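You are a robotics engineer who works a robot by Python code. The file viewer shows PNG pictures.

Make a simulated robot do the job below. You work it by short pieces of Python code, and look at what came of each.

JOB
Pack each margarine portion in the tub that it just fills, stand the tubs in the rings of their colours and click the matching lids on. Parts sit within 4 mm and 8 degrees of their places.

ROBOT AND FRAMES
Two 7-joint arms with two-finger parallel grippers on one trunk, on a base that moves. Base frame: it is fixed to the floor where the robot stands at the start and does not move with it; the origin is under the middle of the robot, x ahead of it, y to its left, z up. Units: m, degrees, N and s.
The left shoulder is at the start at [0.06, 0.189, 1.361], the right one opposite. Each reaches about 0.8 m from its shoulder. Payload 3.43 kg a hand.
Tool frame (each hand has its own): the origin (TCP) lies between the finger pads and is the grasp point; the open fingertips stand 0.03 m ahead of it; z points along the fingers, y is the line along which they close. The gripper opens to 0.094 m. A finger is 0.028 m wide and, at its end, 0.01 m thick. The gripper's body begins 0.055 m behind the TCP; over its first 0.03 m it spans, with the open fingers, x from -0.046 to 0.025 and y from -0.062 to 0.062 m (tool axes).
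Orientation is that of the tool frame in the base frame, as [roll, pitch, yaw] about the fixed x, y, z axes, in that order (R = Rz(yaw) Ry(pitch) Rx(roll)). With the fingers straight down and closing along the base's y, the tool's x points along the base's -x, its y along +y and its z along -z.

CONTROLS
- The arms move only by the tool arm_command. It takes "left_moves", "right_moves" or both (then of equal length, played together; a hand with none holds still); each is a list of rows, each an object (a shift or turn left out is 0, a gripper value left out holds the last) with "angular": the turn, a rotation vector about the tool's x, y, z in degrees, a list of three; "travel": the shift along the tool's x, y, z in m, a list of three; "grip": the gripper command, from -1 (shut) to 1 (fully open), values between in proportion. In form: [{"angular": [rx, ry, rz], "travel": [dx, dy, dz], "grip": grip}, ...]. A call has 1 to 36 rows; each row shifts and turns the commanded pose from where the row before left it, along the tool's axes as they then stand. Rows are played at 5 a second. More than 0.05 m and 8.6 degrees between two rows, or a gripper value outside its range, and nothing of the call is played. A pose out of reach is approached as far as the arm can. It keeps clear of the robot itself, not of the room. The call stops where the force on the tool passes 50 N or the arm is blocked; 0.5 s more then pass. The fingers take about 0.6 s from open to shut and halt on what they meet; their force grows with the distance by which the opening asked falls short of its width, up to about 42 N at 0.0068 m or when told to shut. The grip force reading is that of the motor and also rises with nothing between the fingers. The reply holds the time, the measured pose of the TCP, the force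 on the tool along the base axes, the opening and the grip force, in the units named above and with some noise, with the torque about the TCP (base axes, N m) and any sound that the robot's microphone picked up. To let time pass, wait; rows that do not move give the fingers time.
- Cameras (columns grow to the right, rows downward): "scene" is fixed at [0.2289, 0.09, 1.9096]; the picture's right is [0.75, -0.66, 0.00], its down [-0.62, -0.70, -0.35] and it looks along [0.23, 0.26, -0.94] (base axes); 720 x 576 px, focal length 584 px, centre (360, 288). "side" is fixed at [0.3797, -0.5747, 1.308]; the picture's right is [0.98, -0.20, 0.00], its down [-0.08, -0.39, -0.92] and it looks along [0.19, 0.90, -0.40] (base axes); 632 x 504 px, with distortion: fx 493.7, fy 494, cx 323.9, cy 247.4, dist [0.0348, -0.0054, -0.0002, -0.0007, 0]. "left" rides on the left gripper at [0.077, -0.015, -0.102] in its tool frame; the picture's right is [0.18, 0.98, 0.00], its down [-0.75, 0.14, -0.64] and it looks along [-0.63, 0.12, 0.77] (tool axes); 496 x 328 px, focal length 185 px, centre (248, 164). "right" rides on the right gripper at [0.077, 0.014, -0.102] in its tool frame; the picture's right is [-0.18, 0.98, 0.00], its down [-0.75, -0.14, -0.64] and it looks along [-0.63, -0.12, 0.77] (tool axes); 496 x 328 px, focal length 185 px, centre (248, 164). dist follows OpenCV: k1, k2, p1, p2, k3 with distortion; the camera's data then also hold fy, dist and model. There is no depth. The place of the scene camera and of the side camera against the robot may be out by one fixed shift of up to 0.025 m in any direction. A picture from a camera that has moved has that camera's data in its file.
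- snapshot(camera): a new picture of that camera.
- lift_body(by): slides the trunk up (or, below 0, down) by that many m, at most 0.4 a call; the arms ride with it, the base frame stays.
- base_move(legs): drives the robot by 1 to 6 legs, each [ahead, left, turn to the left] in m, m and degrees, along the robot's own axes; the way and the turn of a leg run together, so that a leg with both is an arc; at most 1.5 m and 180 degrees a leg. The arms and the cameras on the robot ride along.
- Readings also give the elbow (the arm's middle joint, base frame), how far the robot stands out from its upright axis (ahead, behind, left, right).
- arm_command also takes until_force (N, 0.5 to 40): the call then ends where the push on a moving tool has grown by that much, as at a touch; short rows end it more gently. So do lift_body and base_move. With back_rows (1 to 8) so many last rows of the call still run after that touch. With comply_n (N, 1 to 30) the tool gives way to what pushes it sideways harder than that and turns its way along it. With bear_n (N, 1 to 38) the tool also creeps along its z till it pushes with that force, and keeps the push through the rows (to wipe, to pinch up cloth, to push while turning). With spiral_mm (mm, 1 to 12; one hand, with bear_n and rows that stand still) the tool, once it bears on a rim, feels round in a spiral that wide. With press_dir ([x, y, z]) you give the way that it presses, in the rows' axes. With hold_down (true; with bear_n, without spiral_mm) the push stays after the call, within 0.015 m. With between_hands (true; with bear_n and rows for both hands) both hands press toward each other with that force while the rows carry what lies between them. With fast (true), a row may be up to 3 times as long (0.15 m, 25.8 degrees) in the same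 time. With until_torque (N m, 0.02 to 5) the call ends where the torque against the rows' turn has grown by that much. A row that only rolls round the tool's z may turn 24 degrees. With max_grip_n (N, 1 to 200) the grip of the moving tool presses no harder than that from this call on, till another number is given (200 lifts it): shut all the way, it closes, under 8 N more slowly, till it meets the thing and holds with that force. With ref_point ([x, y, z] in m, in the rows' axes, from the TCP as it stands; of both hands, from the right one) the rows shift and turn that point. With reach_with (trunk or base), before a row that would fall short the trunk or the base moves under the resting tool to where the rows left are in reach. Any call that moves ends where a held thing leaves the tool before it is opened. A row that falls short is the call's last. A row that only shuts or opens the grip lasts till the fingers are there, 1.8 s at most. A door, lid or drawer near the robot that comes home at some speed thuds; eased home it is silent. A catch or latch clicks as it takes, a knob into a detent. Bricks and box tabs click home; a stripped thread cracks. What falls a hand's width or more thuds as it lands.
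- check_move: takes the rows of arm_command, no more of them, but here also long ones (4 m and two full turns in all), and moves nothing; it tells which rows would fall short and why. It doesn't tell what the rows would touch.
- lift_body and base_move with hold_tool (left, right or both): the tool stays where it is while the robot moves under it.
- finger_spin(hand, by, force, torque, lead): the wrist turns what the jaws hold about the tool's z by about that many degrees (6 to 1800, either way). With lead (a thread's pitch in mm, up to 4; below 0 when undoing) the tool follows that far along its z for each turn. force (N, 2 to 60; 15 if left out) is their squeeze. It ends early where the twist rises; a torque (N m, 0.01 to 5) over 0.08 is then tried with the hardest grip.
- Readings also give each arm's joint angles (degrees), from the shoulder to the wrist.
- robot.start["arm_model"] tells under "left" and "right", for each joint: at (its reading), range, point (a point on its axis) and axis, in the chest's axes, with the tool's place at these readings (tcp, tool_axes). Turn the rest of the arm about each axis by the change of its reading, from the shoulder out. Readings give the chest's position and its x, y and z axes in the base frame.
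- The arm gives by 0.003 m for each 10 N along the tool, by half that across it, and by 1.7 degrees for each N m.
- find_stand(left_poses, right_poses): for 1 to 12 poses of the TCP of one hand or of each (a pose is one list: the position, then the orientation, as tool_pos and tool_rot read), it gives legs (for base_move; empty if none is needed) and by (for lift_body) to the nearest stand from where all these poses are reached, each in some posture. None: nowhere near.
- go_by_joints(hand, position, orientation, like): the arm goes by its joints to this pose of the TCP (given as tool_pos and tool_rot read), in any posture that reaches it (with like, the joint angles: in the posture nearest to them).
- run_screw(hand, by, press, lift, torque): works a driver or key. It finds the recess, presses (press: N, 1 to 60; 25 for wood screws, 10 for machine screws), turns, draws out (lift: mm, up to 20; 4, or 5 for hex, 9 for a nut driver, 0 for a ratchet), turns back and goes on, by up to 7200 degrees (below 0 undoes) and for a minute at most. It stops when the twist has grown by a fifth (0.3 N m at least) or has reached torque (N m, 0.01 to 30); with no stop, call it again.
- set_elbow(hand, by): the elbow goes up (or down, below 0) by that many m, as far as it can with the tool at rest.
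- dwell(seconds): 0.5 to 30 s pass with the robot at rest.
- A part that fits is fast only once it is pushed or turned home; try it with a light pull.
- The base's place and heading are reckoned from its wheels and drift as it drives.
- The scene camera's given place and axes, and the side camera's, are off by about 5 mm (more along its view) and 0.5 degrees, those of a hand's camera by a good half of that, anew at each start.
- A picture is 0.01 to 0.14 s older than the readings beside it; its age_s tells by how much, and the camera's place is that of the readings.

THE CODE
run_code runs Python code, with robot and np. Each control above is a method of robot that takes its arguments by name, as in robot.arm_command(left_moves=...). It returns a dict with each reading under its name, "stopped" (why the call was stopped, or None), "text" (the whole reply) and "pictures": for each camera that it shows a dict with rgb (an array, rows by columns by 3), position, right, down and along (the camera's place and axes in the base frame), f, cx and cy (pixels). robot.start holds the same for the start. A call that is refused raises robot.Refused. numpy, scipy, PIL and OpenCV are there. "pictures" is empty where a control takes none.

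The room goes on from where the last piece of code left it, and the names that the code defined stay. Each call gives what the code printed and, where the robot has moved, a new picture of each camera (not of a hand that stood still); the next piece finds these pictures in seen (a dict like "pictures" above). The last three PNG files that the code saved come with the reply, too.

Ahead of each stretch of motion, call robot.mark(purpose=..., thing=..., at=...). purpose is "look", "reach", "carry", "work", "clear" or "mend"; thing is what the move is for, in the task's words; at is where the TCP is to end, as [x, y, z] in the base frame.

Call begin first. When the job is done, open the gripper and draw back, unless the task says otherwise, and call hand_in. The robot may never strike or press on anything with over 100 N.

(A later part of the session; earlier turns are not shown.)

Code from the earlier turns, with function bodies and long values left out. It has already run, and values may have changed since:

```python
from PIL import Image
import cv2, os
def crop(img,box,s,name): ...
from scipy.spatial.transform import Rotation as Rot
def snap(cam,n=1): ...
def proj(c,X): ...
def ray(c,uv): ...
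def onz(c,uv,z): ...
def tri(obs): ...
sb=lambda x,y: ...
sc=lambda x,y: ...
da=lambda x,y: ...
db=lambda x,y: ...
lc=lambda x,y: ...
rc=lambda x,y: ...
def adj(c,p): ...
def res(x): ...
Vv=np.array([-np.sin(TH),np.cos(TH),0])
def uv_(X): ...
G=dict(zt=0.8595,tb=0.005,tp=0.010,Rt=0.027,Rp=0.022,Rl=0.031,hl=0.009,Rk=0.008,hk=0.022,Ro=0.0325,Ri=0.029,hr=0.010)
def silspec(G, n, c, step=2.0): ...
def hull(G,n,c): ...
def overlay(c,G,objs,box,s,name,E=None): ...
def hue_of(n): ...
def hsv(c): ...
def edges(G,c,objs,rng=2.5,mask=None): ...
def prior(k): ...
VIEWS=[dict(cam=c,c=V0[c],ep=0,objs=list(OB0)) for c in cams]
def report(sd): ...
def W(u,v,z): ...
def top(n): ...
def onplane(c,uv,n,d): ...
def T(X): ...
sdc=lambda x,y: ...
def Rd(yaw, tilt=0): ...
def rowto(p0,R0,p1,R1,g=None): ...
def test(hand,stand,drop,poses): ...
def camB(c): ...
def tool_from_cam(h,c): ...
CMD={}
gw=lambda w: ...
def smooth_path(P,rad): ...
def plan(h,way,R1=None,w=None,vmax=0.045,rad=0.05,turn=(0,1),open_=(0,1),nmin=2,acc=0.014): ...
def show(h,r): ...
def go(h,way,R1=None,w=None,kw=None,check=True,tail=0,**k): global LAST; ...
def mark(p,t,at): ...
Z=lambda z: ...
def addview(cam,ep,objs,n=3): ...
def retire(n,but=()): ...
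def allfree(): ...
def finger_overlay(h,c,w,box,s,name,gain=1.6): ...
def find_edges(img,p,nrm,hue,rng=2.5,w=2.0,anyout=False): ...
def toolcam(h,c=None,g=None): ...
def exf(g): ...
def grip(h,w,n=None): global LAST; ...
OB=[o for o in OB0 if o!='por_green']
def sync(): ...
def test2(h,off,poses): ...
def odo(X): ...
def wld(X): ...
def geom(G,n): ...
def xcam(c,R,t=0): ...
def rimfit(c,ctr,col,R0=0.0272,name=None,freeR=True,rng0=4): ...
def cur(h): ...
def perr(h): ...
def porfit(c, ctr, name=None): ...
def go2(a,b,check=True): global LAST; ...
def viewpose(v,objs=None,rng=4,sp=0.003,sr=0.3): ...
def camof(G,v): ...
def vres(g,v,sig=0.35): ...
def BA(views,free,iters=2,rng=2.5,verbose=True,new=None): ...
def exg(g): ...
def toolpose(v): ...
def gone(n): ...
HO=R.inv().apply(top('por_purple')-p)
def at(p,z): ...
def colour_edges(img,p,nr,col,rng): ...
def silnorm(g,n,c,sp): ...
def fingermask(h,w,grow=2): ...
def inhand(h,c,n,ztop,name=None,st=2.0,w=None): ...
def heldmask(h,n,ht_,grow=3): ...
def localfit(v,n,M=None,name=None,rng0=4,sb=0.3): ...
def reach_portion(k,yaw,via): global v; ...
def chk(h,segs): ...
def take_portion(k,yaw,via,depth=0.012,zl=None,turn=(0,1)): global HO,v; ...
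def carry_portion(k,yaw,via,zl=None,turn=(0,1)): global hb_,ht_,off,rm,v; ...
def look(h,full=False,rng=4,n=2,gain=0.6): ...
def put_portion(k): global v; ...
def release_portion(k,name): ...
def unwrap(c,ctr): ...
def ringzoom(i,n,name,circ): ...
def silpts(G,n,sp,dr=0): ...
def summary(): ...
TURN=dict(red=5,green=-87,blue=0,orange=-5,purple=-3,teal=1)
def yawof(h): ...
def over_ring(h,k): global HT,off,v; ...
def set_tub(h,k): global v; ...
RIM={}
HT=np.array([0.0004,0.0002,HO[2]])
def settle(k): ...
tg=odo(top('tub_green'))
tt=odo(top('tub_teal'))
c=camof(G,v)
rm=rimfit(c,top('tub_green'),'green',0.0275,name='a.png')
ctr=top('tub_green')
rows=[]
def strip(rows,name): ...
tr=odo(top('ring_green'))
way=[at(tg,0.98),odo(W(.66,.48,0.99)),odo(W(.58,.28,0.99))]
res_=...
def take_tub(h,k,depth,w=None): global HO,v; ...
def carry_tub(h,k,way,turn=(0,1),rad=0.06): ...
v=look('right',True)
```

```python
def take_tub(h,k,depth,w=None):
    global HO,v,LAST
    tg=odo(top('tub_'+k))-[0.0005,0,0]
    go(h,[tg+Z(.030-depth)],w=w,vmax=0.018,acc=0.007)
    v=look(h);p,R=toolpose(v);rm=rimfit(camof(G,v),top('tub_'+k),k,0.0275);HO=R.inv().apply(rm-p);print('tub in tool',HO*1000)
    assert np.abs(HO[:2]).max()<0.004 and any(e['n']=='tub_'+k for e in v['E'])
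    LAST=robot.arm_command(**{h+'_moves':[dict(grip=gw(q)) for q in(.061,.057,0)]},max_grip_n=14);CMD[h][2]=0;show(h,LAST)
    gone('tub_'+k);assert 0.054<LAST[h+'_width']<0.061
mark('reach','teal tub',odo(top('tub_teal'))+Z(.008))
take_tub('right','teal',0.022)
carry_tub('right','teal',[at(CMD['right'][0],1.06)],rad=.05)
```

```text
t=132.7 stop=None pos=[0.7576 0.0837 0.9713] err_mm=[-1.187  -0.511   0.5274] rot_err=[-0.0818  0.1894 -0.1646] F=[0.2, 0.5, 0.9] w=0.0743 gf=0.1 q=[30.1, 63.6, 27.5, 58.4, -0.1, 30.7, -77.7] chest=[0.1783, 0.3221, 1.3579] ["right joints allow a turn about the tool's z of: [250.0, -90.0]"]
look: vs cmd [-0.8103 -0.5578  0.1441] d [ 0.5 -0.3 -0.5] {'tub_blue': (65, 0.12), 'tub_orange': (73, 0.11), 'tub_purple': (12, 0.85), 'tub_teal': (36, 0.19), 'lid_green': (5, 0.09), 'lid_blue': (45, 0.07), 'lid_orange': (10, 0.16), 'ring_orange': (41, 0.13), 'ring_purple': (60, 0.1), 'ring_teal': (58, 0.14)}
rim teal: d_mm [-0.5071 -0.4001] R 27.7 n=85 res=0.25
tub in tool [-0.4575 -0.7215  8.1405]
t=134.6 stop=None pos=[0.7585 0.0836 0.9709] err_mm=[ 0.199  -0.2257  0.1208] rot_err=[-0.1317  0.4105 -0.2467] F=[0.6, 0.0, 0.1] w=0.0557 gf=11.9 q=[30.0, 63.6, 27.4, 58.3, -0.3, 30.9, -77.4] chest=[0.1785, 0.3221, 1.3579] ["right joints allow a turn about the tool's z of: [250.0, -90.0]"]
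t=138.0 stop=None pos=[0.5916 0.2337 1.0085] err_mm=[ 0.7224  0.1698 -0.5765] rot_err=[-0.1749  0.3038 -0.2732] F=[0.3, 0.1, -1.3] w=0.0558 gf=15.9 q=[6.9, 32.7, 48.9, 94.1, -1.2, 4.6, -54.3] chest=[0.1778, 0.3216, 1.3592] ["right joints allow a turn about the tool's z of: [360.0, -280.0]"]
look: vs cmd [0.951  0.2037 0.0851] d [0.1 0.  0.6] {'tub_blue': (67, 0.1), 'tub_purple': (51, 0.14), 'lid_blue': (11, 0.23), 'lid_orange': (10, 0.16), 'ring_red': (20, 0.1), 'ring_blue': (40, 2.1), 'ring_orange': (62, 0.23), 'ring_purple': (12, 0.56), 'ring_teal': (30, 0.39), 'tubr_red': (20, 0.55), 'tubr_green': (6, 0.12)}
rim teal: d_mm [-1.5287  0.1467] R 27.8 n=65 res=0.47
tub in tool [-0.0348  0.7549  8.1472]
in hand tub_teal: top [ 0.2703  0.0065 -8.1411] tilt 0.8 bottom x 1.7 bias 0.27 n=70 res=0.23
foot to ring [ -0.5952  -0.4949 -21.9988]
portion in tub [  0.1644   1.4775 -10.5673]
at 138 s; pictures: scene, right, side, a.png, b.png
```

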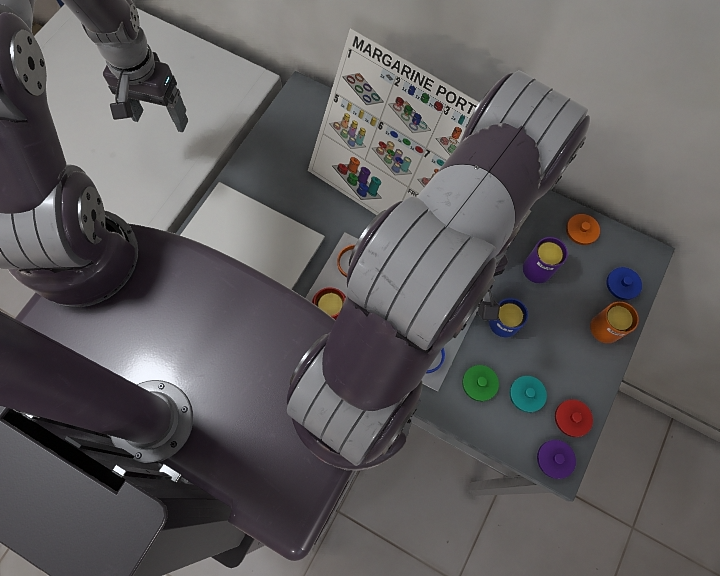

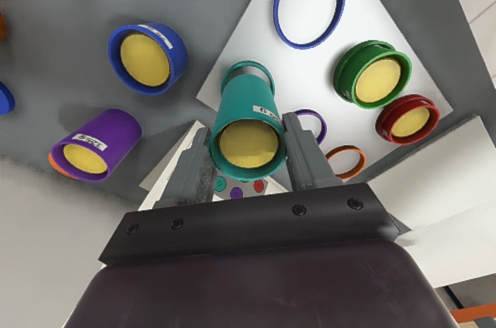

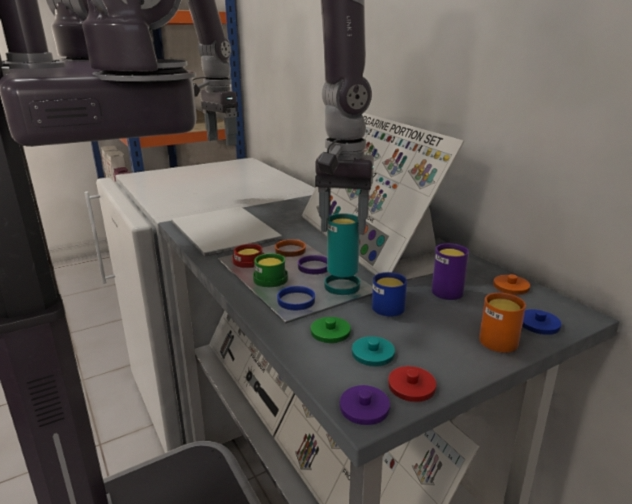

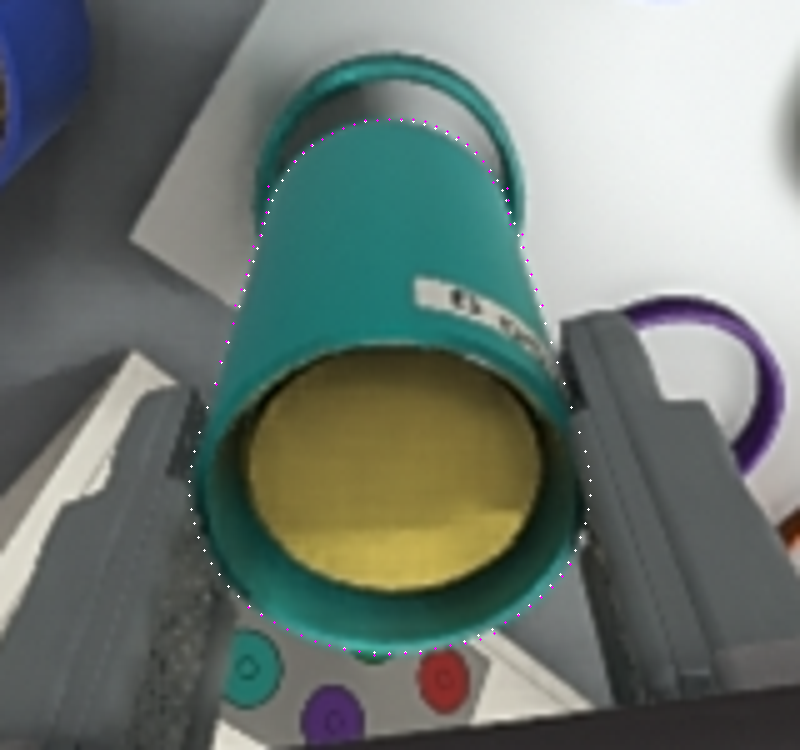

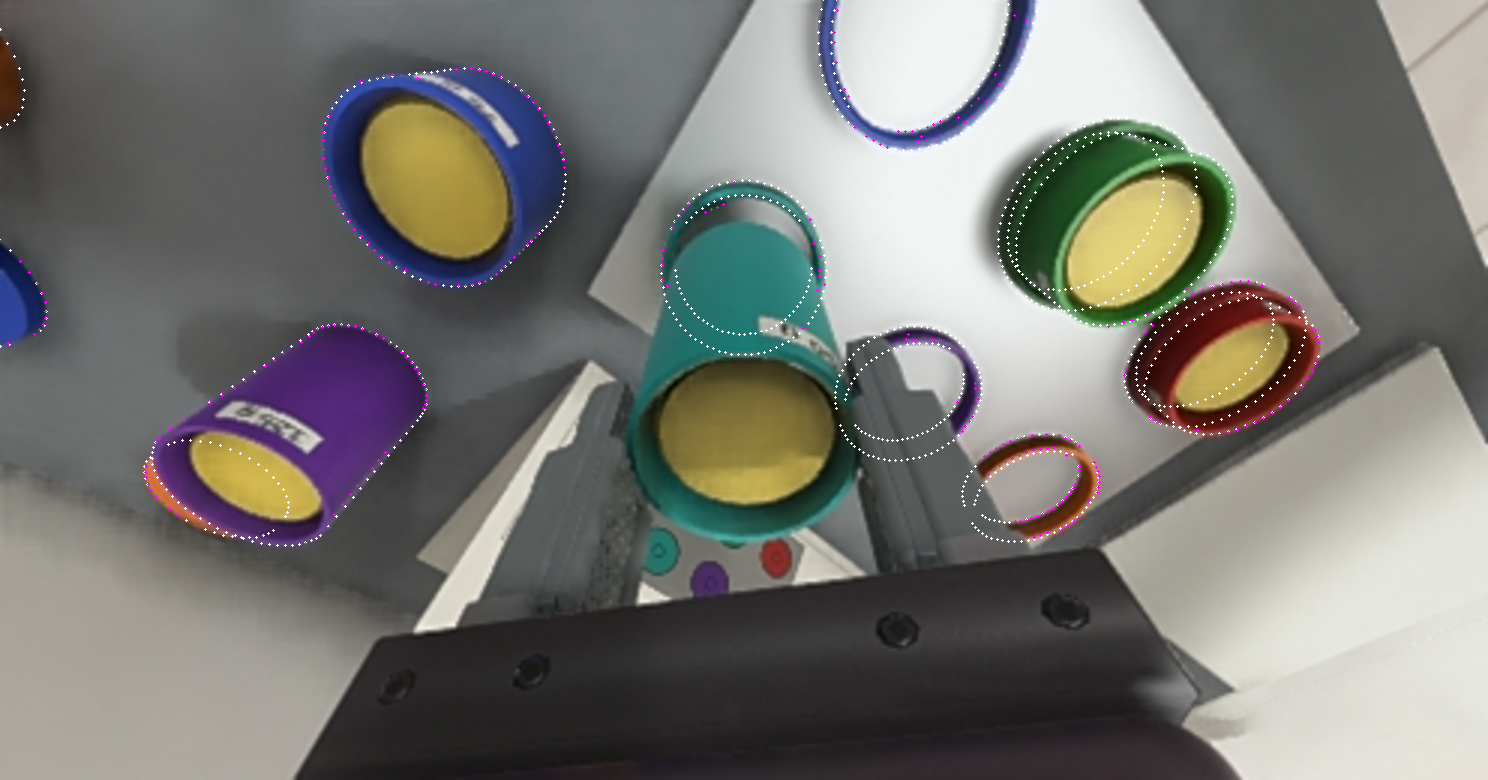

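```python
HT[0]=-0.0012;off=toolpose(v)[1].apply(HT+Z(G['ht_teal']))
set_tub('right','teal');settle('teal')
def over_ring(h,k):
    global v,off,HT
    v=look(h,True);p,R=toolpose(v);c=camof(G,v)
    t_,b_=inhand(h,v['c'],'tub_'+k,-HO[2],'a.png',st=1.0)
    HT=np.array([(b_[0]+HO[0]-.0003)/2,0.0001,HO[2]])
    off=R.apply(HT+Z(G['ht_'+k]));print('foot to ring',(top('ring_'+k)-p-off)*1000)
    overlay(c,G,OB,(0,0,496,260),3,'b.png',v['E'])
def reach_tub(k,yaw,z,via=()):
    global v
    tt=odo(top('tub_'+k));mark('reach',f'{k} tub',tt+Z(.008))
    go('right',[at(CMD['right'][0],z)]+[odo(W(a,b,z)) for a,b in via]+[at(tt,z-.01),tt+Z(.052)],Rd(yaw),rad=.045,turn=(.15,1))
    v=look('right');rm=rimfit(camof(G,v),top('tub_'+k),k,0.0275)
    assert np.linalg.norm(rm-top('tub_'+k))<0.002 and any(e['n']=='tub_'+k and len(e['uv'])>15 for e in v['E'])
reach_tub('orange',35,1.05)
take_tub('right','orange',0.022)
carry_tub('right','orange',[at(CMD['right'][0],1.04),odo(W(.66,-.05,1.075)),odo(W(.64,.12,1.075))],rad=.06)
```

```text
t=139.2 stop=None pos=[0.5912 0.2332 0.9922] err_mm=[0.2181 0.4859 1.09  ] rot_err=[-0.119   0.3169 -0.3912] F=[0.0, 1.3, -1.5] w=0.0558 gf=16.1 q=[7.1, 35.9, 49.6, 91.8, -1.8, 3.0, -53.9] chest=[0.1779, 0.3215, 1.3592] ["right joints allow a turn about the tool's z of: [360.0, -280.0]"]
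look: vs cmd [-0.0942 -0.4189  0.7068] d [-0.2 -0.8 -0.3] {'tub_blue': (60, 0.1), 'tub_purple': (71, 0.19), 'ring_red': (23, 0.06), 'ring_blue': (44, 2.01), 'ring_orange': (58, 0.2), 'ring_purple': (26, 0.04), 'ring_teal': (25, 0.19), 'tubr_red': (23, 0.67), 'tubr_green': (8, 0.94)}
foot to ring [ 0.2518  0.5024 -4.7066]
t=141.2 stop=stopped in row 7 (right hand): the force on the tool changed by as much as was asked; the commanded pose now lies on the row's line, as far along as the tool got pos=[0.5911 0.2321 0.9763] err_mm=[ 0.1162 -0.5543  2.6336] rot_err=[-0.2112  0.3515 -0.3576] F=[0.0, 1.1, -0.9] w=0.056 gf=16.4 q=[7.0, 36.8, 53.2, 87.1, -1.1, 3.2, -54.5] chest=[0.1777, 0.3222, 1.3571] ["right joints allow a turn about the tool's z of: [360.0, -280.0]", "stopped in row 7 (right hand): the force on the tool changed by as much as was asked; the commanded pose now lies on the row's line, as far along as the tool got"]
look: vs cmd [ 0.271   0.9505 -0.1849] d [ 0.2  0.9 -0.3] {'tub_blue': (67, 0.09), 'tub_purple': (78, 0.2), 'ring_red': (19, 0.09), 'ring_blue': (38, 2.27), 'ring_orange': (46, 0.21), 'ring_purple': (27, 0.06), 'ring_teal': (27, 0.25), 'tubr_red': (24, 0.53), 'tubr_green': (10, 0.94)}
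foot to seat [-0.3064 -0.3384 -0.9485]
t=141.8 stop=None pos=[0.5913 0.2321 0.9766] err_mm=[-0.0698 -0.9531  0.5189] rot_err=[-0.0552  0.0027 -0.0052] F=[0.7, 0.1, -0.1] w=0.0736 gf=0.0 q=[7.0, 36.7, 53.3, 86.9, -1.9, 3.4, -53.7] chest=[0.1774, 0.3223, 1.3571] ["right joints allow a turn about the tool's z of: [360.0, -280.0]"]
look: vs cmd [0.1989 0.046  0.2635] d [ 0.2  1.  -0.3] {'tub_blue': (67, 0.15), 'tub_purple': (81, 0.16), 'ring_red': (22, 0.15), 'ring_blue': (32, 2.15), 'ring_orange': (31, 0.23), 'ring_purple': (20, 0.08), 'ring_teal': (31, 1.48), 'tubr_red': (24, 0.43), 'tubr_green': (13, 0.89)}
rim teal: d_mm [0.2334 0.2442] R 27.9 n=75 res=0.50
portion offset from ring [ 0.7552  1.2083 -9.5337]
t=145.2 stop=None pos=[0.7907 0.0142 0.983 ] err_mm=[-0.0143 -0.4704 -1.2657] rot_err=[ 0.0396 -0.0557  0.198 ] F=[1.1, 0.5, -0.1] w=0.0736 gf=0.1 q=[37.1, 71.0, 21.5, 45.5, 0.2, 41.8, -52.3] chest=[0.1792, 0.3215, 1.3567] ["right joints allow a turn about the tool's z of: [220.0, -120.0]"]
look: vs cmd [ 0.1345 -0.1711 -1.0919] d [0.1 0.  0. ] {'tub_blue': (27, 0.09), 'tub_orange': (80, 0.16), 'tub_purple': (48, 0.18), 'lid_blue': (46, 0.17), 'lid_orange': (10, 0.2)}
rim orange: d_mm [-0.4356 -0.1682] R 27.4 n=90 res=0.25
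t=146.5 stop=None pos=[0.7904 0.0137 0.9414] err_mm=[ 0.1727 -0.9302  1.1087] rot_err=[ 0.0442 -0.1128  0.2235] F=[-0.9, 0.8, -0.4] w=0.0736 gf=0.0 q=[37.1, 80.1, 18.8, 39.4, 0.2, 41.5, -52.4] chest=[0.1793, 0.3215, 1.3567] ["right joints allow a turn about the tool's z of: [220.0, -120.0]"]
look: vs cmd [ 0.2364 -0.4378  0.632 ] d [ 0.1  0.3 -0.5] {'tub_blue': (19, 0.06), 'tub_orange': (78, 0.14), 'tub_purple': (56, 0.17), 'lid_blue': (36, 0.45)}
rim orange: d_mm [-0.4513 -0.086 ] R 27.3 n=90 res=0.24
tub in tool [-0.0264  0.3991  8.6319]
t=148.1 stop=None pos=[0.7924 0.0146 0.9399] err_mm=[ 2.0795  0.1584 -0.7022] rot_err=[ 0.4082 -0.0793  0.2068] F=[-0.1, 1.4, 0.5] w=0.0566 gf=12.1 q=[37.2, 80.3, 18.6, 39.3, 0.6, 41.7, -52.8] chest=[0.1792, 0.3215, 1.3567] ["right joints allow a turn about the tool's z of: [220.0, -120.0]"]
t=152.9 stop=None pos=[0.517  0.4193 0.9796] err_mm=[-1.284  -0.4469  0.5646] rot_err=[ 0.108   0.0249 -0.0465] F=[-0.2, -0.4, -0.8] w=0.0564 gf=16.2 q=[-29.2, 40.0, 48.7, 82.9, 1.1, 8.2, 18.1] chest=[0.1778, 0.3234, 1.3571] ["right joints allow a turn about the tool's z of: [150.0, -190.0]"]
look: vs cmd [-1.9262  0.3959  0.521 ] d [-0.5  0.7 -0. ] {'tub_purple': (32, 0.1), 'ring_red': (22, 0.08), 'ring_blue': (23, 0.11), 'ring_orange': (56, 0.24), 'ring_purple': (94, 0.1), 'ring_teal': (33, 0.07), 'tubr_green': (12, 0.77), 'tubr_teal': (19, 0.22)}
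in hand tub_orange: top [ 1.0159 -0.2112 -8.6316] tilt -0.2 bottom x 0.7 bias 0.56 n=60 res=0.13
foot to ring [  1.6435  -1.0059 -22.5998]
portion in tub [  1.6649  -0.0232 -10.4444]
at 153 s; pictures: scene, right, side, c.png, a.png, b.png
```

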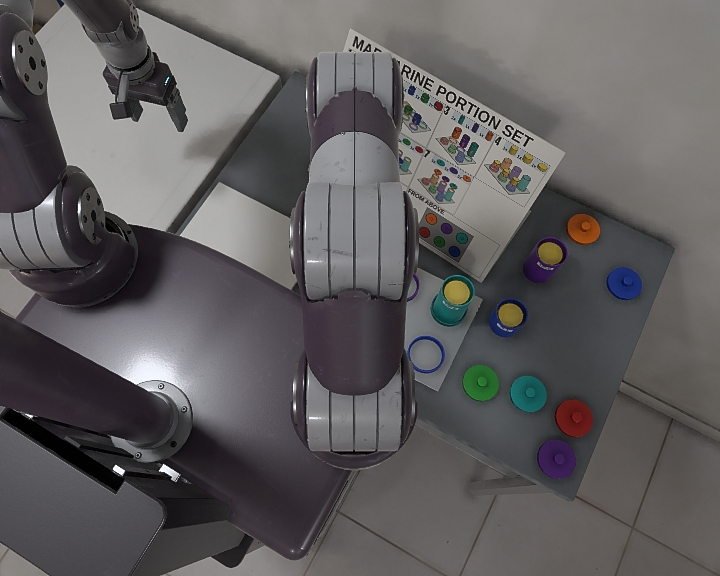

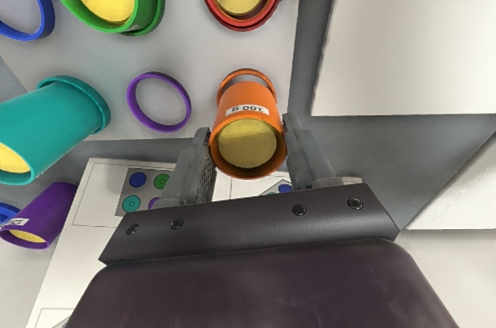

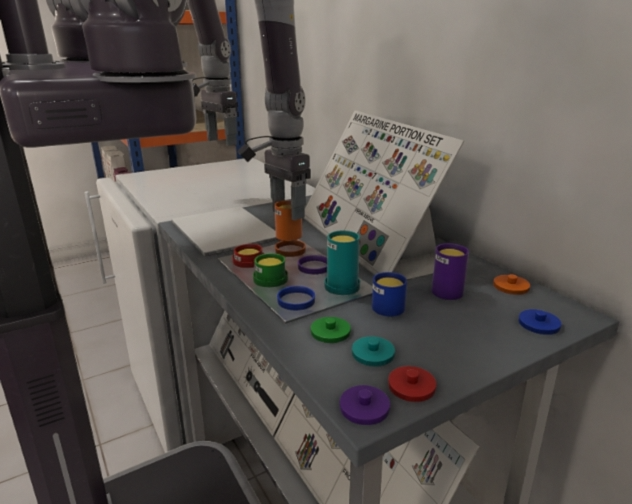

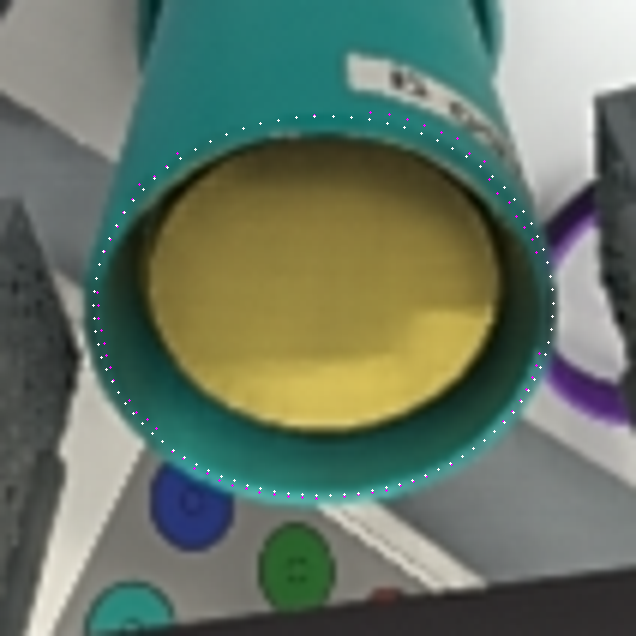

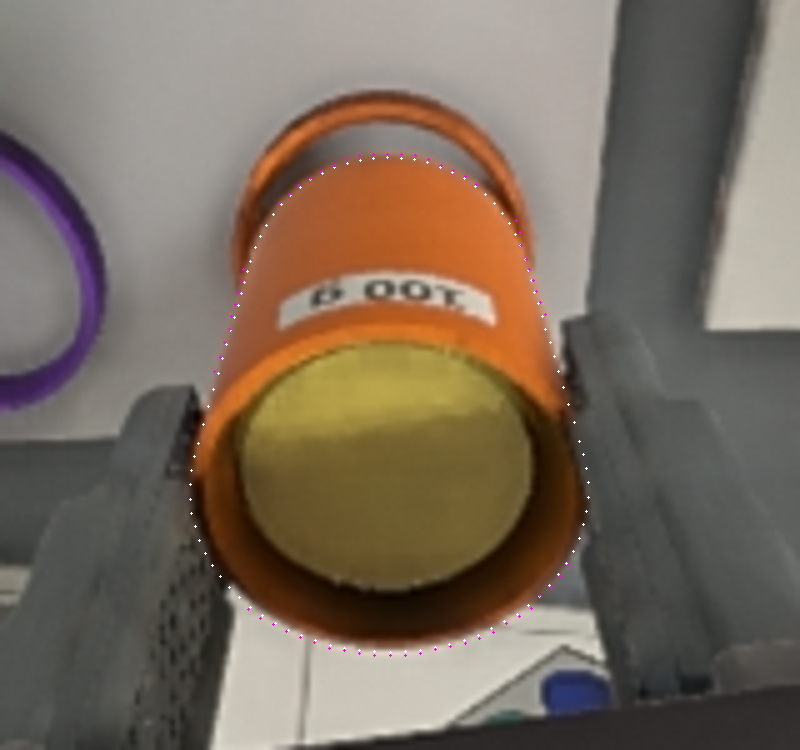

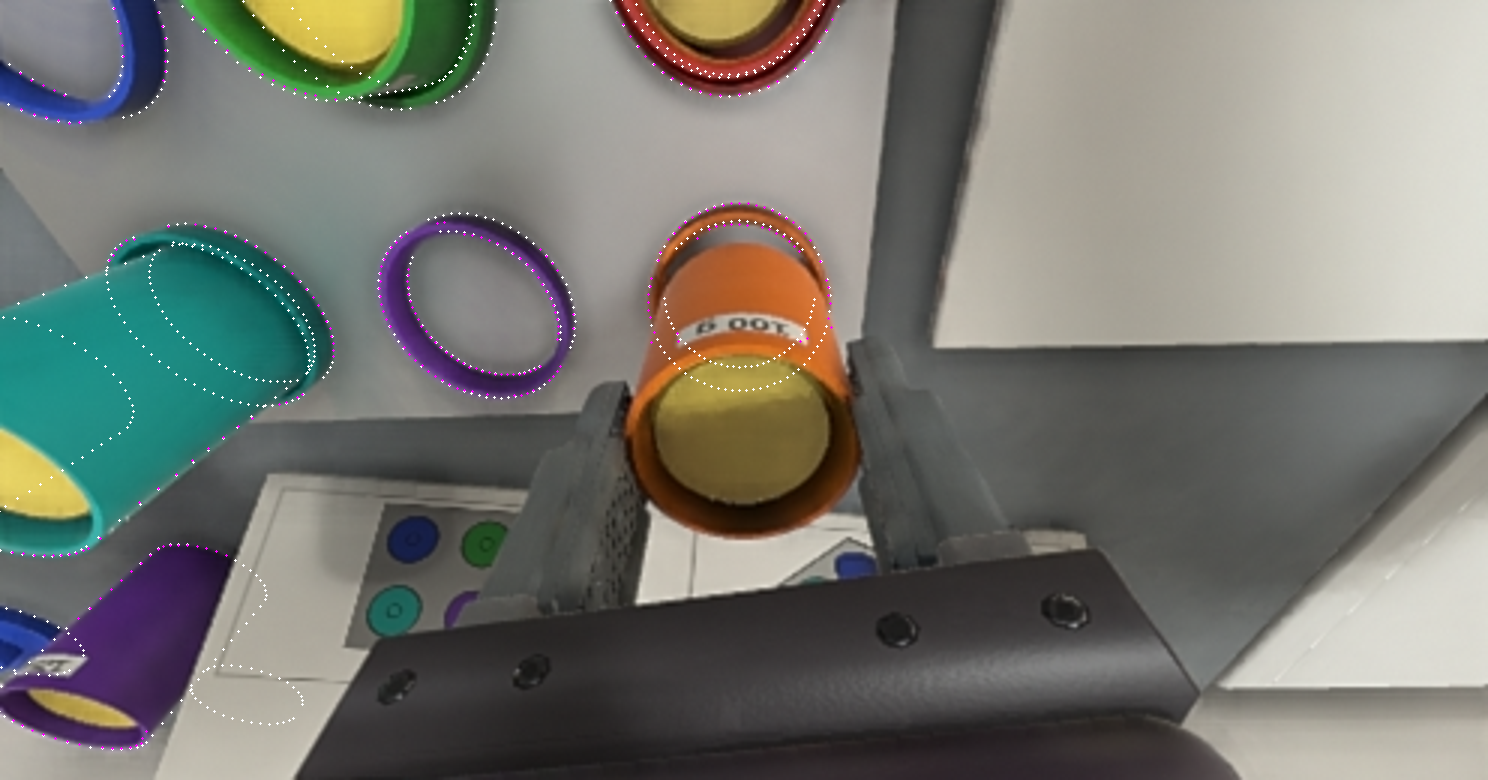

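```python
set_tub('right','orange');settle('orange')
reach_tub('purple',18,1.045,[(.68,-.07)])
take_tub('right','purple',0.022)
carry_tub('right','purple',[at(CMD['right'][0],1.08),odo(W(.70,-.07,1.092))],rad=.05)
```

```text
t=154.7 stop=None pos=[0.5189 0.419  0.9606] err_mm=[ 0.8441 -0.1399 -0.3438] rot_err=[ 0.1902 -0.0326  0.0725] F=[-0.6, 0.1, -1.2] w=0.0564 gf=16.5 q=[-28.9, 43.6, 48.9, 80.3, 1.3, 6.9, 17.6] chest=[0.1778, 0.3235, 1.3571] ["right joints allow a turn about the tool's z of: [150.0, -190.0]"]
look: vs cmd [-0.5318 -0.5631 -0.1792] d [-1.2 -0.3  0.3] {'tub_purple': (24, 0.1), 'ring_red': (13, 0.04), 'ring_green': (5, 0.47), 'ring_blue': (15, 0.15), 'ring_orange': (36, 0.08), 'ring_purple': (92, 0.09), 'ring_teal': (33, 0.06), 'tubr_green': (12, 0.9), 'tubr_teal': (12, 0.23)}
foot to ring [ 0.5204  0.5904 -3.8207]
t=156.8 stop=stopped in row 7 (right hand): the force on the tool changed by as much as was asked; the commanded pose now lies on the row's line, as far along as the tool got pos=[0.5179 0.4188 0.9452] err_mm=[-0.1411 -0.3943  1.6919] rot_err=[ 0.1619 -0.0202 -0.0076] F=[0.2, -0.6, -0.2] w=0.0564 gf=16.0 q=[-28.9, 46.9, 48.7, 77.9, 1.0, 6.3, 18.0] chest=[0.1778, 0.3234, 1.3571] ["right joints allow a turn about the tool's z of: [310.0, -350.0]", "stopped in row 7 (right hand): the force on the tool changed by as much as was asked; the commanded pose now lies on the row's line, as far along as the tool got"]
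look: vs cmd [0.0135 0.2864 0.2156] d [0.  0.3 0.2] {'tub_purple': (21, 0.06), 'ring_red': (16, 0.06), 'ring_blue': (7, 0.06), 'ring_orange': (37, 0.1), 'ring_purple': (98, 0.09), 'ring_teal': (32, 0.05), 'tubr_green': (11, 0.76), 'tubr_teal': (8, 0.08)}
foot to seat [ 0.0339  0.1547 -0.4076]
t=157.3 stop=None pos=[0.5184 0.4202 0.9466] err_mm=[0.5155 1.1509 1.1634] rot_err=[-0.1159 -0.0249  0.0334] F=[-0.4, -0.4, -1.0] w=0.0743 gf=0.1 q=[-28.8, 46.9, 48.6, 77.9, 0.7, 6.5, 18.1] chest=[0.1778, 0.3235, 1.3571] ["right joints allow a turn about the tool's z of: [310.0, -350.0]"]
look: vs cmd [0.7731 0.0004 0.1983] d [ 0.4 -1.  -0.9] {'tub_purple': (20, 0.07), 'ring_red': (14, 0.06), 'ring_blue': (7, 0.1), 'ring_orange': (40, 0.08), 'ring_purple': (92, 0.11), 'ring_teal': (30, 0.05), 'tubr_green': (12, 0.79), 'tubr_teal': (8, 0.08)}
rim orange: d_mm [-0.5221 -0.5555] R 27.5 n=90 res=0.26
portion offset from ring [  1.632   -0.2309 -10.4496]
t=160.9 stop=None pos=[0.7809 0.18   0.9998] err_mm=[0.2334 0.032  0.4231] rot_err=[-0.0067 -0.0185  0.2767] F=[0.6, -0.9, -0.6] w=0.0743 gf=0.1 q=[18.4, 60.3, 27.9, 56.3, 0.1, 35.3, -16.6] chest=[0.1773, 0.3221, 1.358] ["right joints allow a turn about the tool's z of: [180.0, -150.0]"]
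look: vs cmd [ 0.8108 -0.6302  0.5916] d [ 0.5 -0.5  0.1] {'tub_purple': (38, 0.27), 'lid_blue': (46, 0.11), 'lid_orange': (34, 0.08)}
rim purple: d_mm [-0.7864 -0.1763] R 27.6 n=90 res=0.22
t=162.8 stop=None pos=[0.7815 0.1816 0.9542] err_mm=[ 1.383   1.6009 -1.1653] rot_err=[ 0.0233 -0.0962  0.2147] F=[0.1, 0.0, -0.1] w=0.0743 gf=0.1 q=[18.1, 68.4, 26.7, 51.1, 0.1, 33.5, -16.4] chest=[0.1774, 0.322, 1.358] ["right joints allow a turn about the tool's z of: [180.0, -150.0]"]
look: vs cmd [ 0.1953  1.1563 -0.3874] d [-1.1 -0.2  0.8] {'tub_purple': (42, 0.16), 'lid_blue': (46, 0.13), 'lid_orange': (21, 0.14)}
rim purple: d_mm [-0.6835 -0.0786] R 27.6 n=76 res=0.24
tub in tool [ 0.7493 -1.047   7.6135]
t=164.4 stop=None pos=[0.7794 0.1823 0.9561] err_mm=[-0.8232  1.5796  0.8889] rot_err=[-0.0818  0.0206  0.112 ] F=[0.1, 0.1, -1.0] w=0.057 gf=11.5 q=[18.1, 68.5, 26.6, 51.1, -0.1, 33.9, -16.0] chest=[0.1775, 0.322, 1.358] ["right joints allow a turn about the tool's z of: [180.0, -150.0]"]
t=168.2 stop=None pos=[0.5537 0.3267 0.9933] err_mm=[-0.8804  0.0806  0.2812] rot_err=[ 0.0785 -0.2409  0.3398] F=[-0.6, 0.1, -1.2] w=0.0569 gf=16.1 q=[-12.2, 33.5, 52.4, 90.2, 0.4, 3.6, 16.5] chest=[0.1776, 0.3227, 1.3576] ["right joints allow a turn about the tool's z of: [310.0, -350.0]"]
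look: vs cmd [-1.307   0.5863  0.3273] d [-0.4  0.7  0.1] {'tub_blue': (43, 0.17), 'lid_green': (39, 0.2), 'lid_blue': (17, 0.15), 'lid_teal': (25, 0.18), 'ring_green': (13, 2.33), 'ring_blue': (78, 0.11), 'ring_orange': (34, 0.05), 'ring_purple': (32, 1.8), 'ring_teal': (20, 0.12), 'tubr_teal': (14, 0.27), 'tubr_orange': (49, 0.1)}
in hand tub_purple: top [-0.1728  0.5476 -7.6132] tilt -0.6 bottom x -1.0 bias -0.54 n=43 res=0.34
foot to ring [  1.7335  -0.4083 -22.2221]
portion in tub [  0.2434  -1.0938 -10.896 ]
at 168 s; pictures: scene, right, side, c.png, a.png, b.png
```

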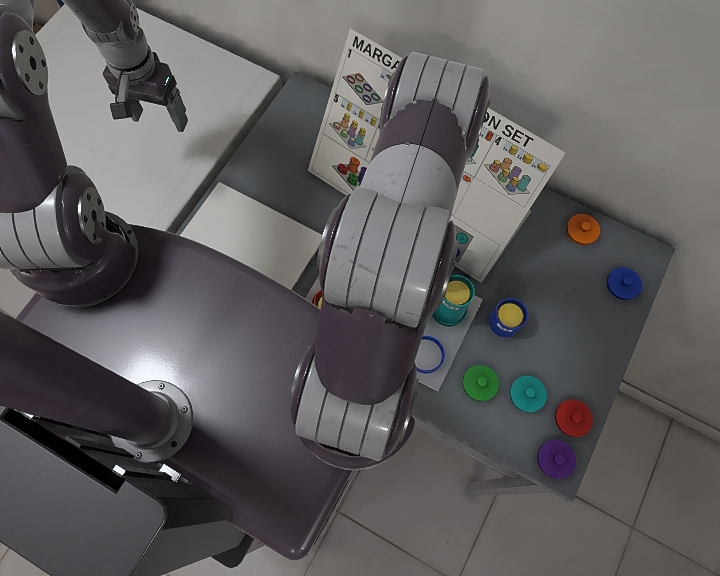

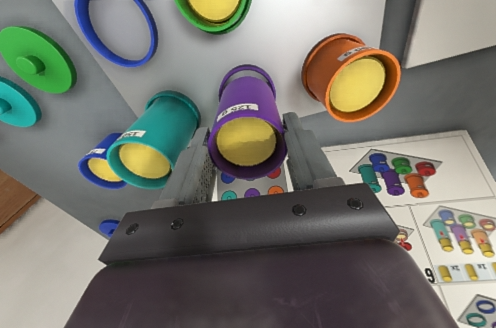

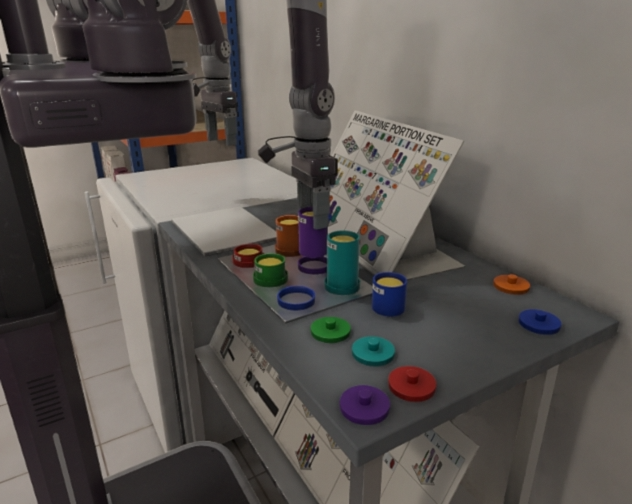

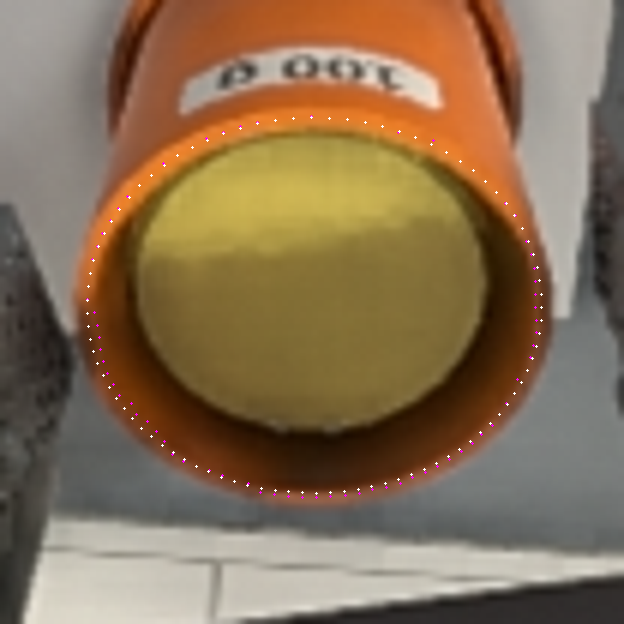

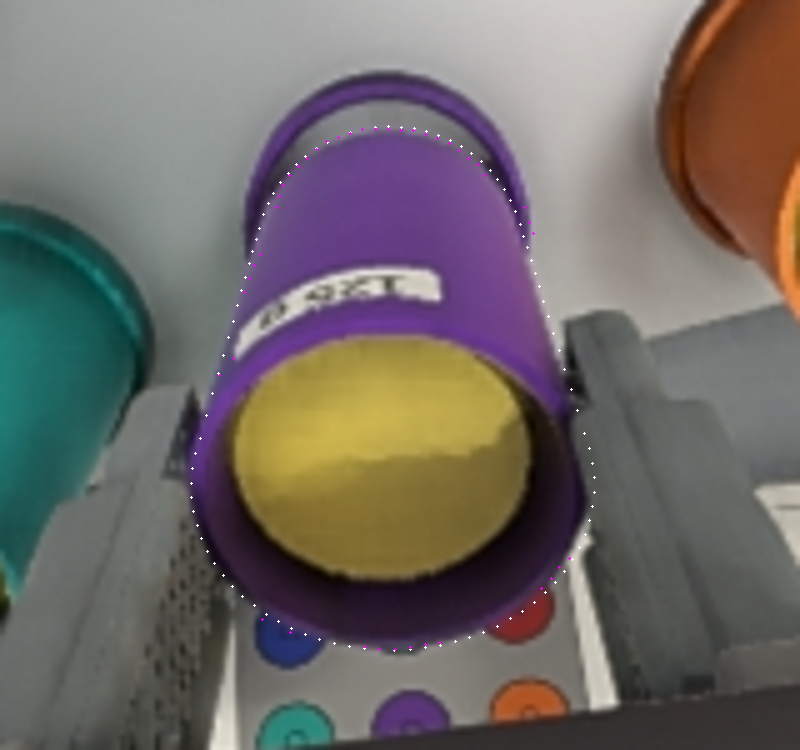

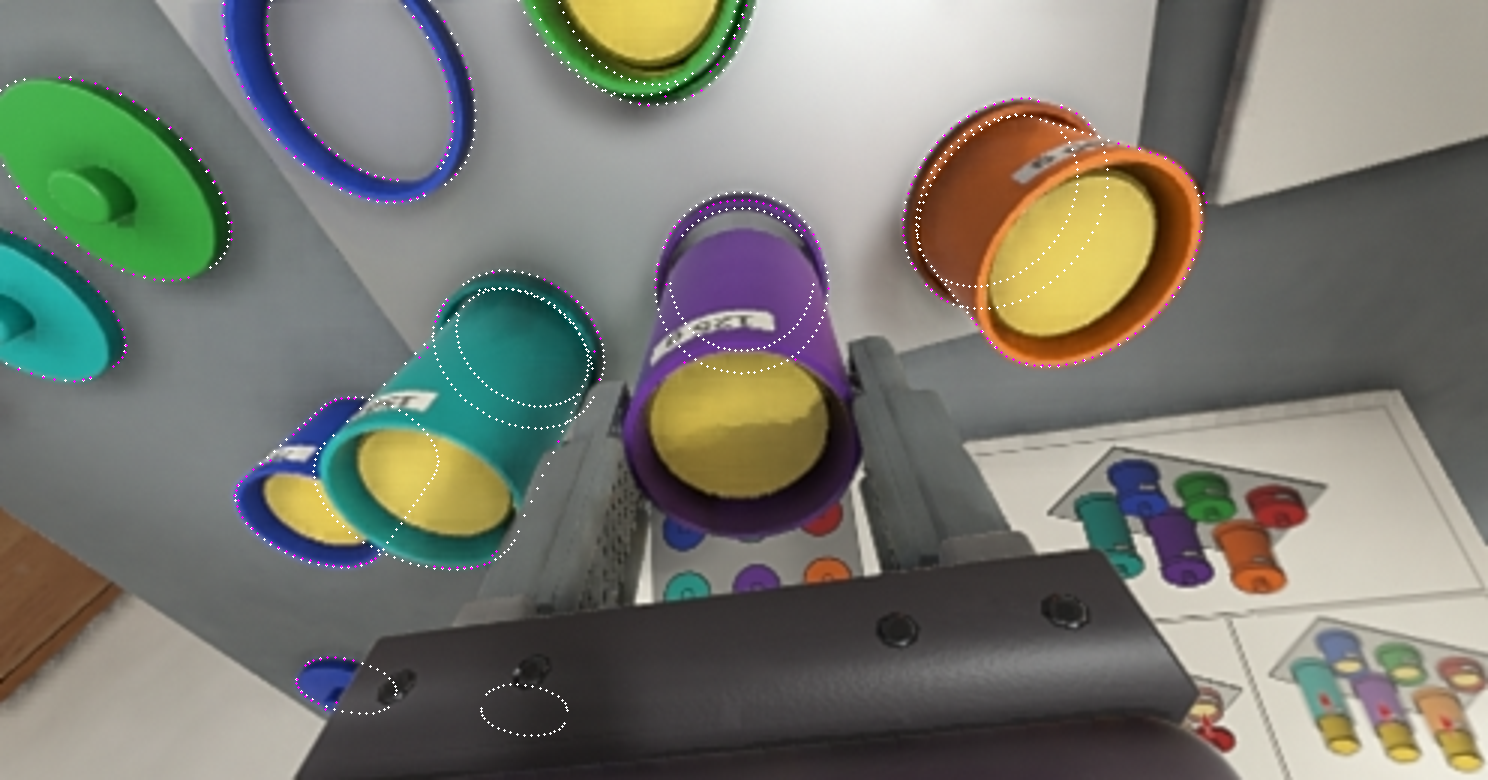

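```python
set_tub('right','purple');settle('purple')
reach_tub('blue',20,1.04)
take_tub('right','blue',0.020)
carry_tub('right','blue',[at(CMD['right'][0],.985),odo(W(.55,-.08,.985))],rad=.05)
```

```text
t=169.2 stop=None pos=[0.5551 0.3276 0.9748] err_mm=[ 0.1092  0.8186 -0.3513] rot_err=[ 0.115  -0.1454  0.453 ] F=[-0.3, -0.5, -1.1] w=0.0569 gf=15.6 q=[-12.2, 37.2, 52.7, 87.3, 0.5, 2.5, 16.3] chest=[0.1776, 0.3228, 1.3576] ["right joints allow a turn about the tool's z of: [310.0, -350.0]"]
look: vs cmd [-0.8354  0.6203 -0.0378] d [-0.9  0.2  0.3] {'tub_blue': (41, 0.13), 'lid_green': (39, 0.45), 'lid_blue': (17, 0.14), 'lid_teal': (20, 0.23), 'ring_green': (5, 1.51), 'ring_blue': (80, 0.16), 'ring_orange': (36, 0.08), 'ring_purple': (29, 2.22), 'ring_teal': (23, 0.15), 'tubr_teal': (11, 1.11), 'tubr_orange': (45, 0.08)}
foot to ring [ 0.9667 -0.5666 -3.963 ]
t=171.2 stop=stopped in row 7 (right hand): the force on the tool changed by as much as was asked; the commanded pose now lies on the row's line, as far along as the tool got pos=[0.555  0.3261 0.9614] err_mm=[-0.0307 -0.6523  3.6928] rot_err=[ 0.1204 -0.0677  0.4675] F=[-0.1, 0.0, 0.3] w=0.0569 gf=16.0 q=[-12.0, 37.5, 57.1, 82.0, -0.1, 3.3, 16.7] chest=[0.1768, 0.3244, 1.355] ["right joints allow a turn about the tool's z of: [320.0, -350.0]", "stopped in row 7 (right hand): the force on the tool changed by as much as was asked; the commanded pose now lies on the row's line, as far along as the tool got"]
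look: vs cmd [-0.0613  0.4928 -1.1423] d [-0.2  0.9 -1.2] {'tub_blue': (35, 0.28), 'lid_green': (31, 0.7), 'lid_blue': (17, 0.12), 'lid_teal': (11, 0.31), 'ring_blue': (78, 0.14), 'ring_orange': (36, 0.07), 'ring_purple': (26, 1.55), 'ring_teal': (27, 0.14), 'tubr_orange': (48, 0.14)}
foot to seat [ 0.2168  0.213  -1.0512]
t=172.4 stop=None pos=[0.555  0.3269 0.9595] err_mm=[ 0.0695  0.274  -0.7389] rot_err=[-0.203  -0.0302 -0.4892] F=[-0.4, -0.1, -0.5] w=0.0738 gf=0.1 q=[-11.9, 37.6, 57.0, 81.9, -0.4, 3.3, 17.4] chest=[0.1766, 0.3245, 1.355] ["right joints allow a turn about the tool's z of: [320.0, -350.0]"]
look: vs cmd [-0.058  -0.3724 -0.3677] d [-0.1 -0.3  0.4] {'tub_blue': (38, 0.16), 'lid_green': (33, 0.7), 'lid_blue': (16, 0.19), 'lid_teal': (14, 0.17), 'ring_green': (6, 0.19), 'ring_blue': (82, 0.13), 'ring_orange': (35, 0.06), 'ring_purple': (24, 1.72), 'ring_teal': (26, 0.12), 'tubr_teal': (8, 0.74), 'tubr_orange': (48, 0.11)}
rim purple: d_mm [-0.4405 -0.1744] R 27.7 n=84 res=0.27
portion offset from ring [  0.2027  -1.0591 -10.3551]
t=174.8 stop=None pos=[0.6513 0.1455 0.97  ] err_mm=[-2.7097 -1.4224  0.7598] rot_err=[-0.0144  0.1043 -0.4466] F=[0.2, -0.5, -0.8] w=0.0738 gf=0.1 q=[23.1, 42.3, 49.4, 76.2, 0.0, 12.1, -22.6] chest=[0.1774, 0.3219, 1.3554] ["right joints allow a turn about the tool's z of: [190.0, -150.0]"]
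look: vs cmd [-1.7818 -1.2721  1.4174] d [0.8 0.2 0.5] {'tub_blue': (82, 0.13), 'lid_red': (23, 0.11), 'lid_teal': (35, 0.13), 'ring_teal': (14, 1.89), 'tubr_teal': (15, 1.42)}
rim blue: d_mm [-0.723  -0.3029] R 27.7 n=90 res=0.01
t=176.7 stop=None pos=[0.6542 0.1454 0.9273] err_mm=[ 0.7328 -1.6179  0.0571] rot_err=[-0.0854  0.0949 -0.5709] F=[-0.2, 0.1, 0.3] w=0.0738 gf=0.1 q=[23.1, 51.4, 48.7, 69.7, -0.1, 10.3, -22.5] chest=[0.1776, 0.3219, 1.3554] ["right joints allow a turn about the tool's z of: [190.0, -150.0]"]
look: vs cmd [ 0.8403 -1.2496 -0.1089] d [ 0.2  0.3 -0.1] {'tub_blue': (86, 0.11), 'lid_red': (23, 0.12), 'lid_teal': (30, 0.1), 'ring_teal': (11, 0.08), 'tubr_teal': (8, 1.13)}
rim blue: d_mm [-0.5269 -0.1982] R 27.5 n=90 res=0.03
tub in tool [0.4387 1.2883 9.8912]
t=178.2 stop=None pos=[0.6547 0.146  0.9262] err_mm=[ 0.701  -0.2379 -0.9124] rot_err=[-0.1922 -0.0433 -0.7021] F=[-0.1, -0.4, 2.6] w=0.057 gf=12.2 q=[22.9, 51.2, 48.8, 69.8, -0.8, 10.0, -21.6] chest=[0.1774, 0.3219, 1.3554] ["right joints allow a turn about the tool's z of: [190.0, -150.0]"]
t=180.6 stop=None pos=[0.4981 0.1988 0.9648] err_mm=[ 0.3034  1.5735 -0.464 ] rot_err=[-0.2641 -0.0326 -0.6431] F=[0.1, -0.2, -0.7] w=0.057 gf=15.7 q=[10.2, 24.5, 73.9, 92.1, 1.1, -10.4, -10.6] chest=[0.1773, 0.322, 1.3554] ["right joints allow a turn about the tool's z of: [340.0, -160.0]"]
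look: vs cmd [ 0.1826  1.5818 -0.4239] d [-0.  -0.1  0.1] {'lid_red': (31, 0.08), 'lid_green': (65, 0.16), 'lid_purple': (19, 0.17), 'lid_teal': (50, 0.13), 'ring_red': (31, 0.05), 'ring_green': (17, 2.16), 'ring_blue': (44, 0.17), 'ring_orange': (36, 0.07), 'ring_purple': (6, 0.06), 'tubr_red': (11, 0.21), 'tubr_green': (16, 0.88), 'tubr_orange': (28, 0.33), 'tubr_purple': (6, 0.04)}
in hand tub_blue: top [-0.4402  0.2653 -9.891 ] tilt 1.2 bottom x 0.8 bias 0.52 n=59 res=0.24
foot to ring [ -0.4959  -1.5563 -21.3298]
portion in tub [ -0.6377  -0.8491 -10.4777]
at 181 s; pictures: scene, right, side, c.png, a.png, b.png
```

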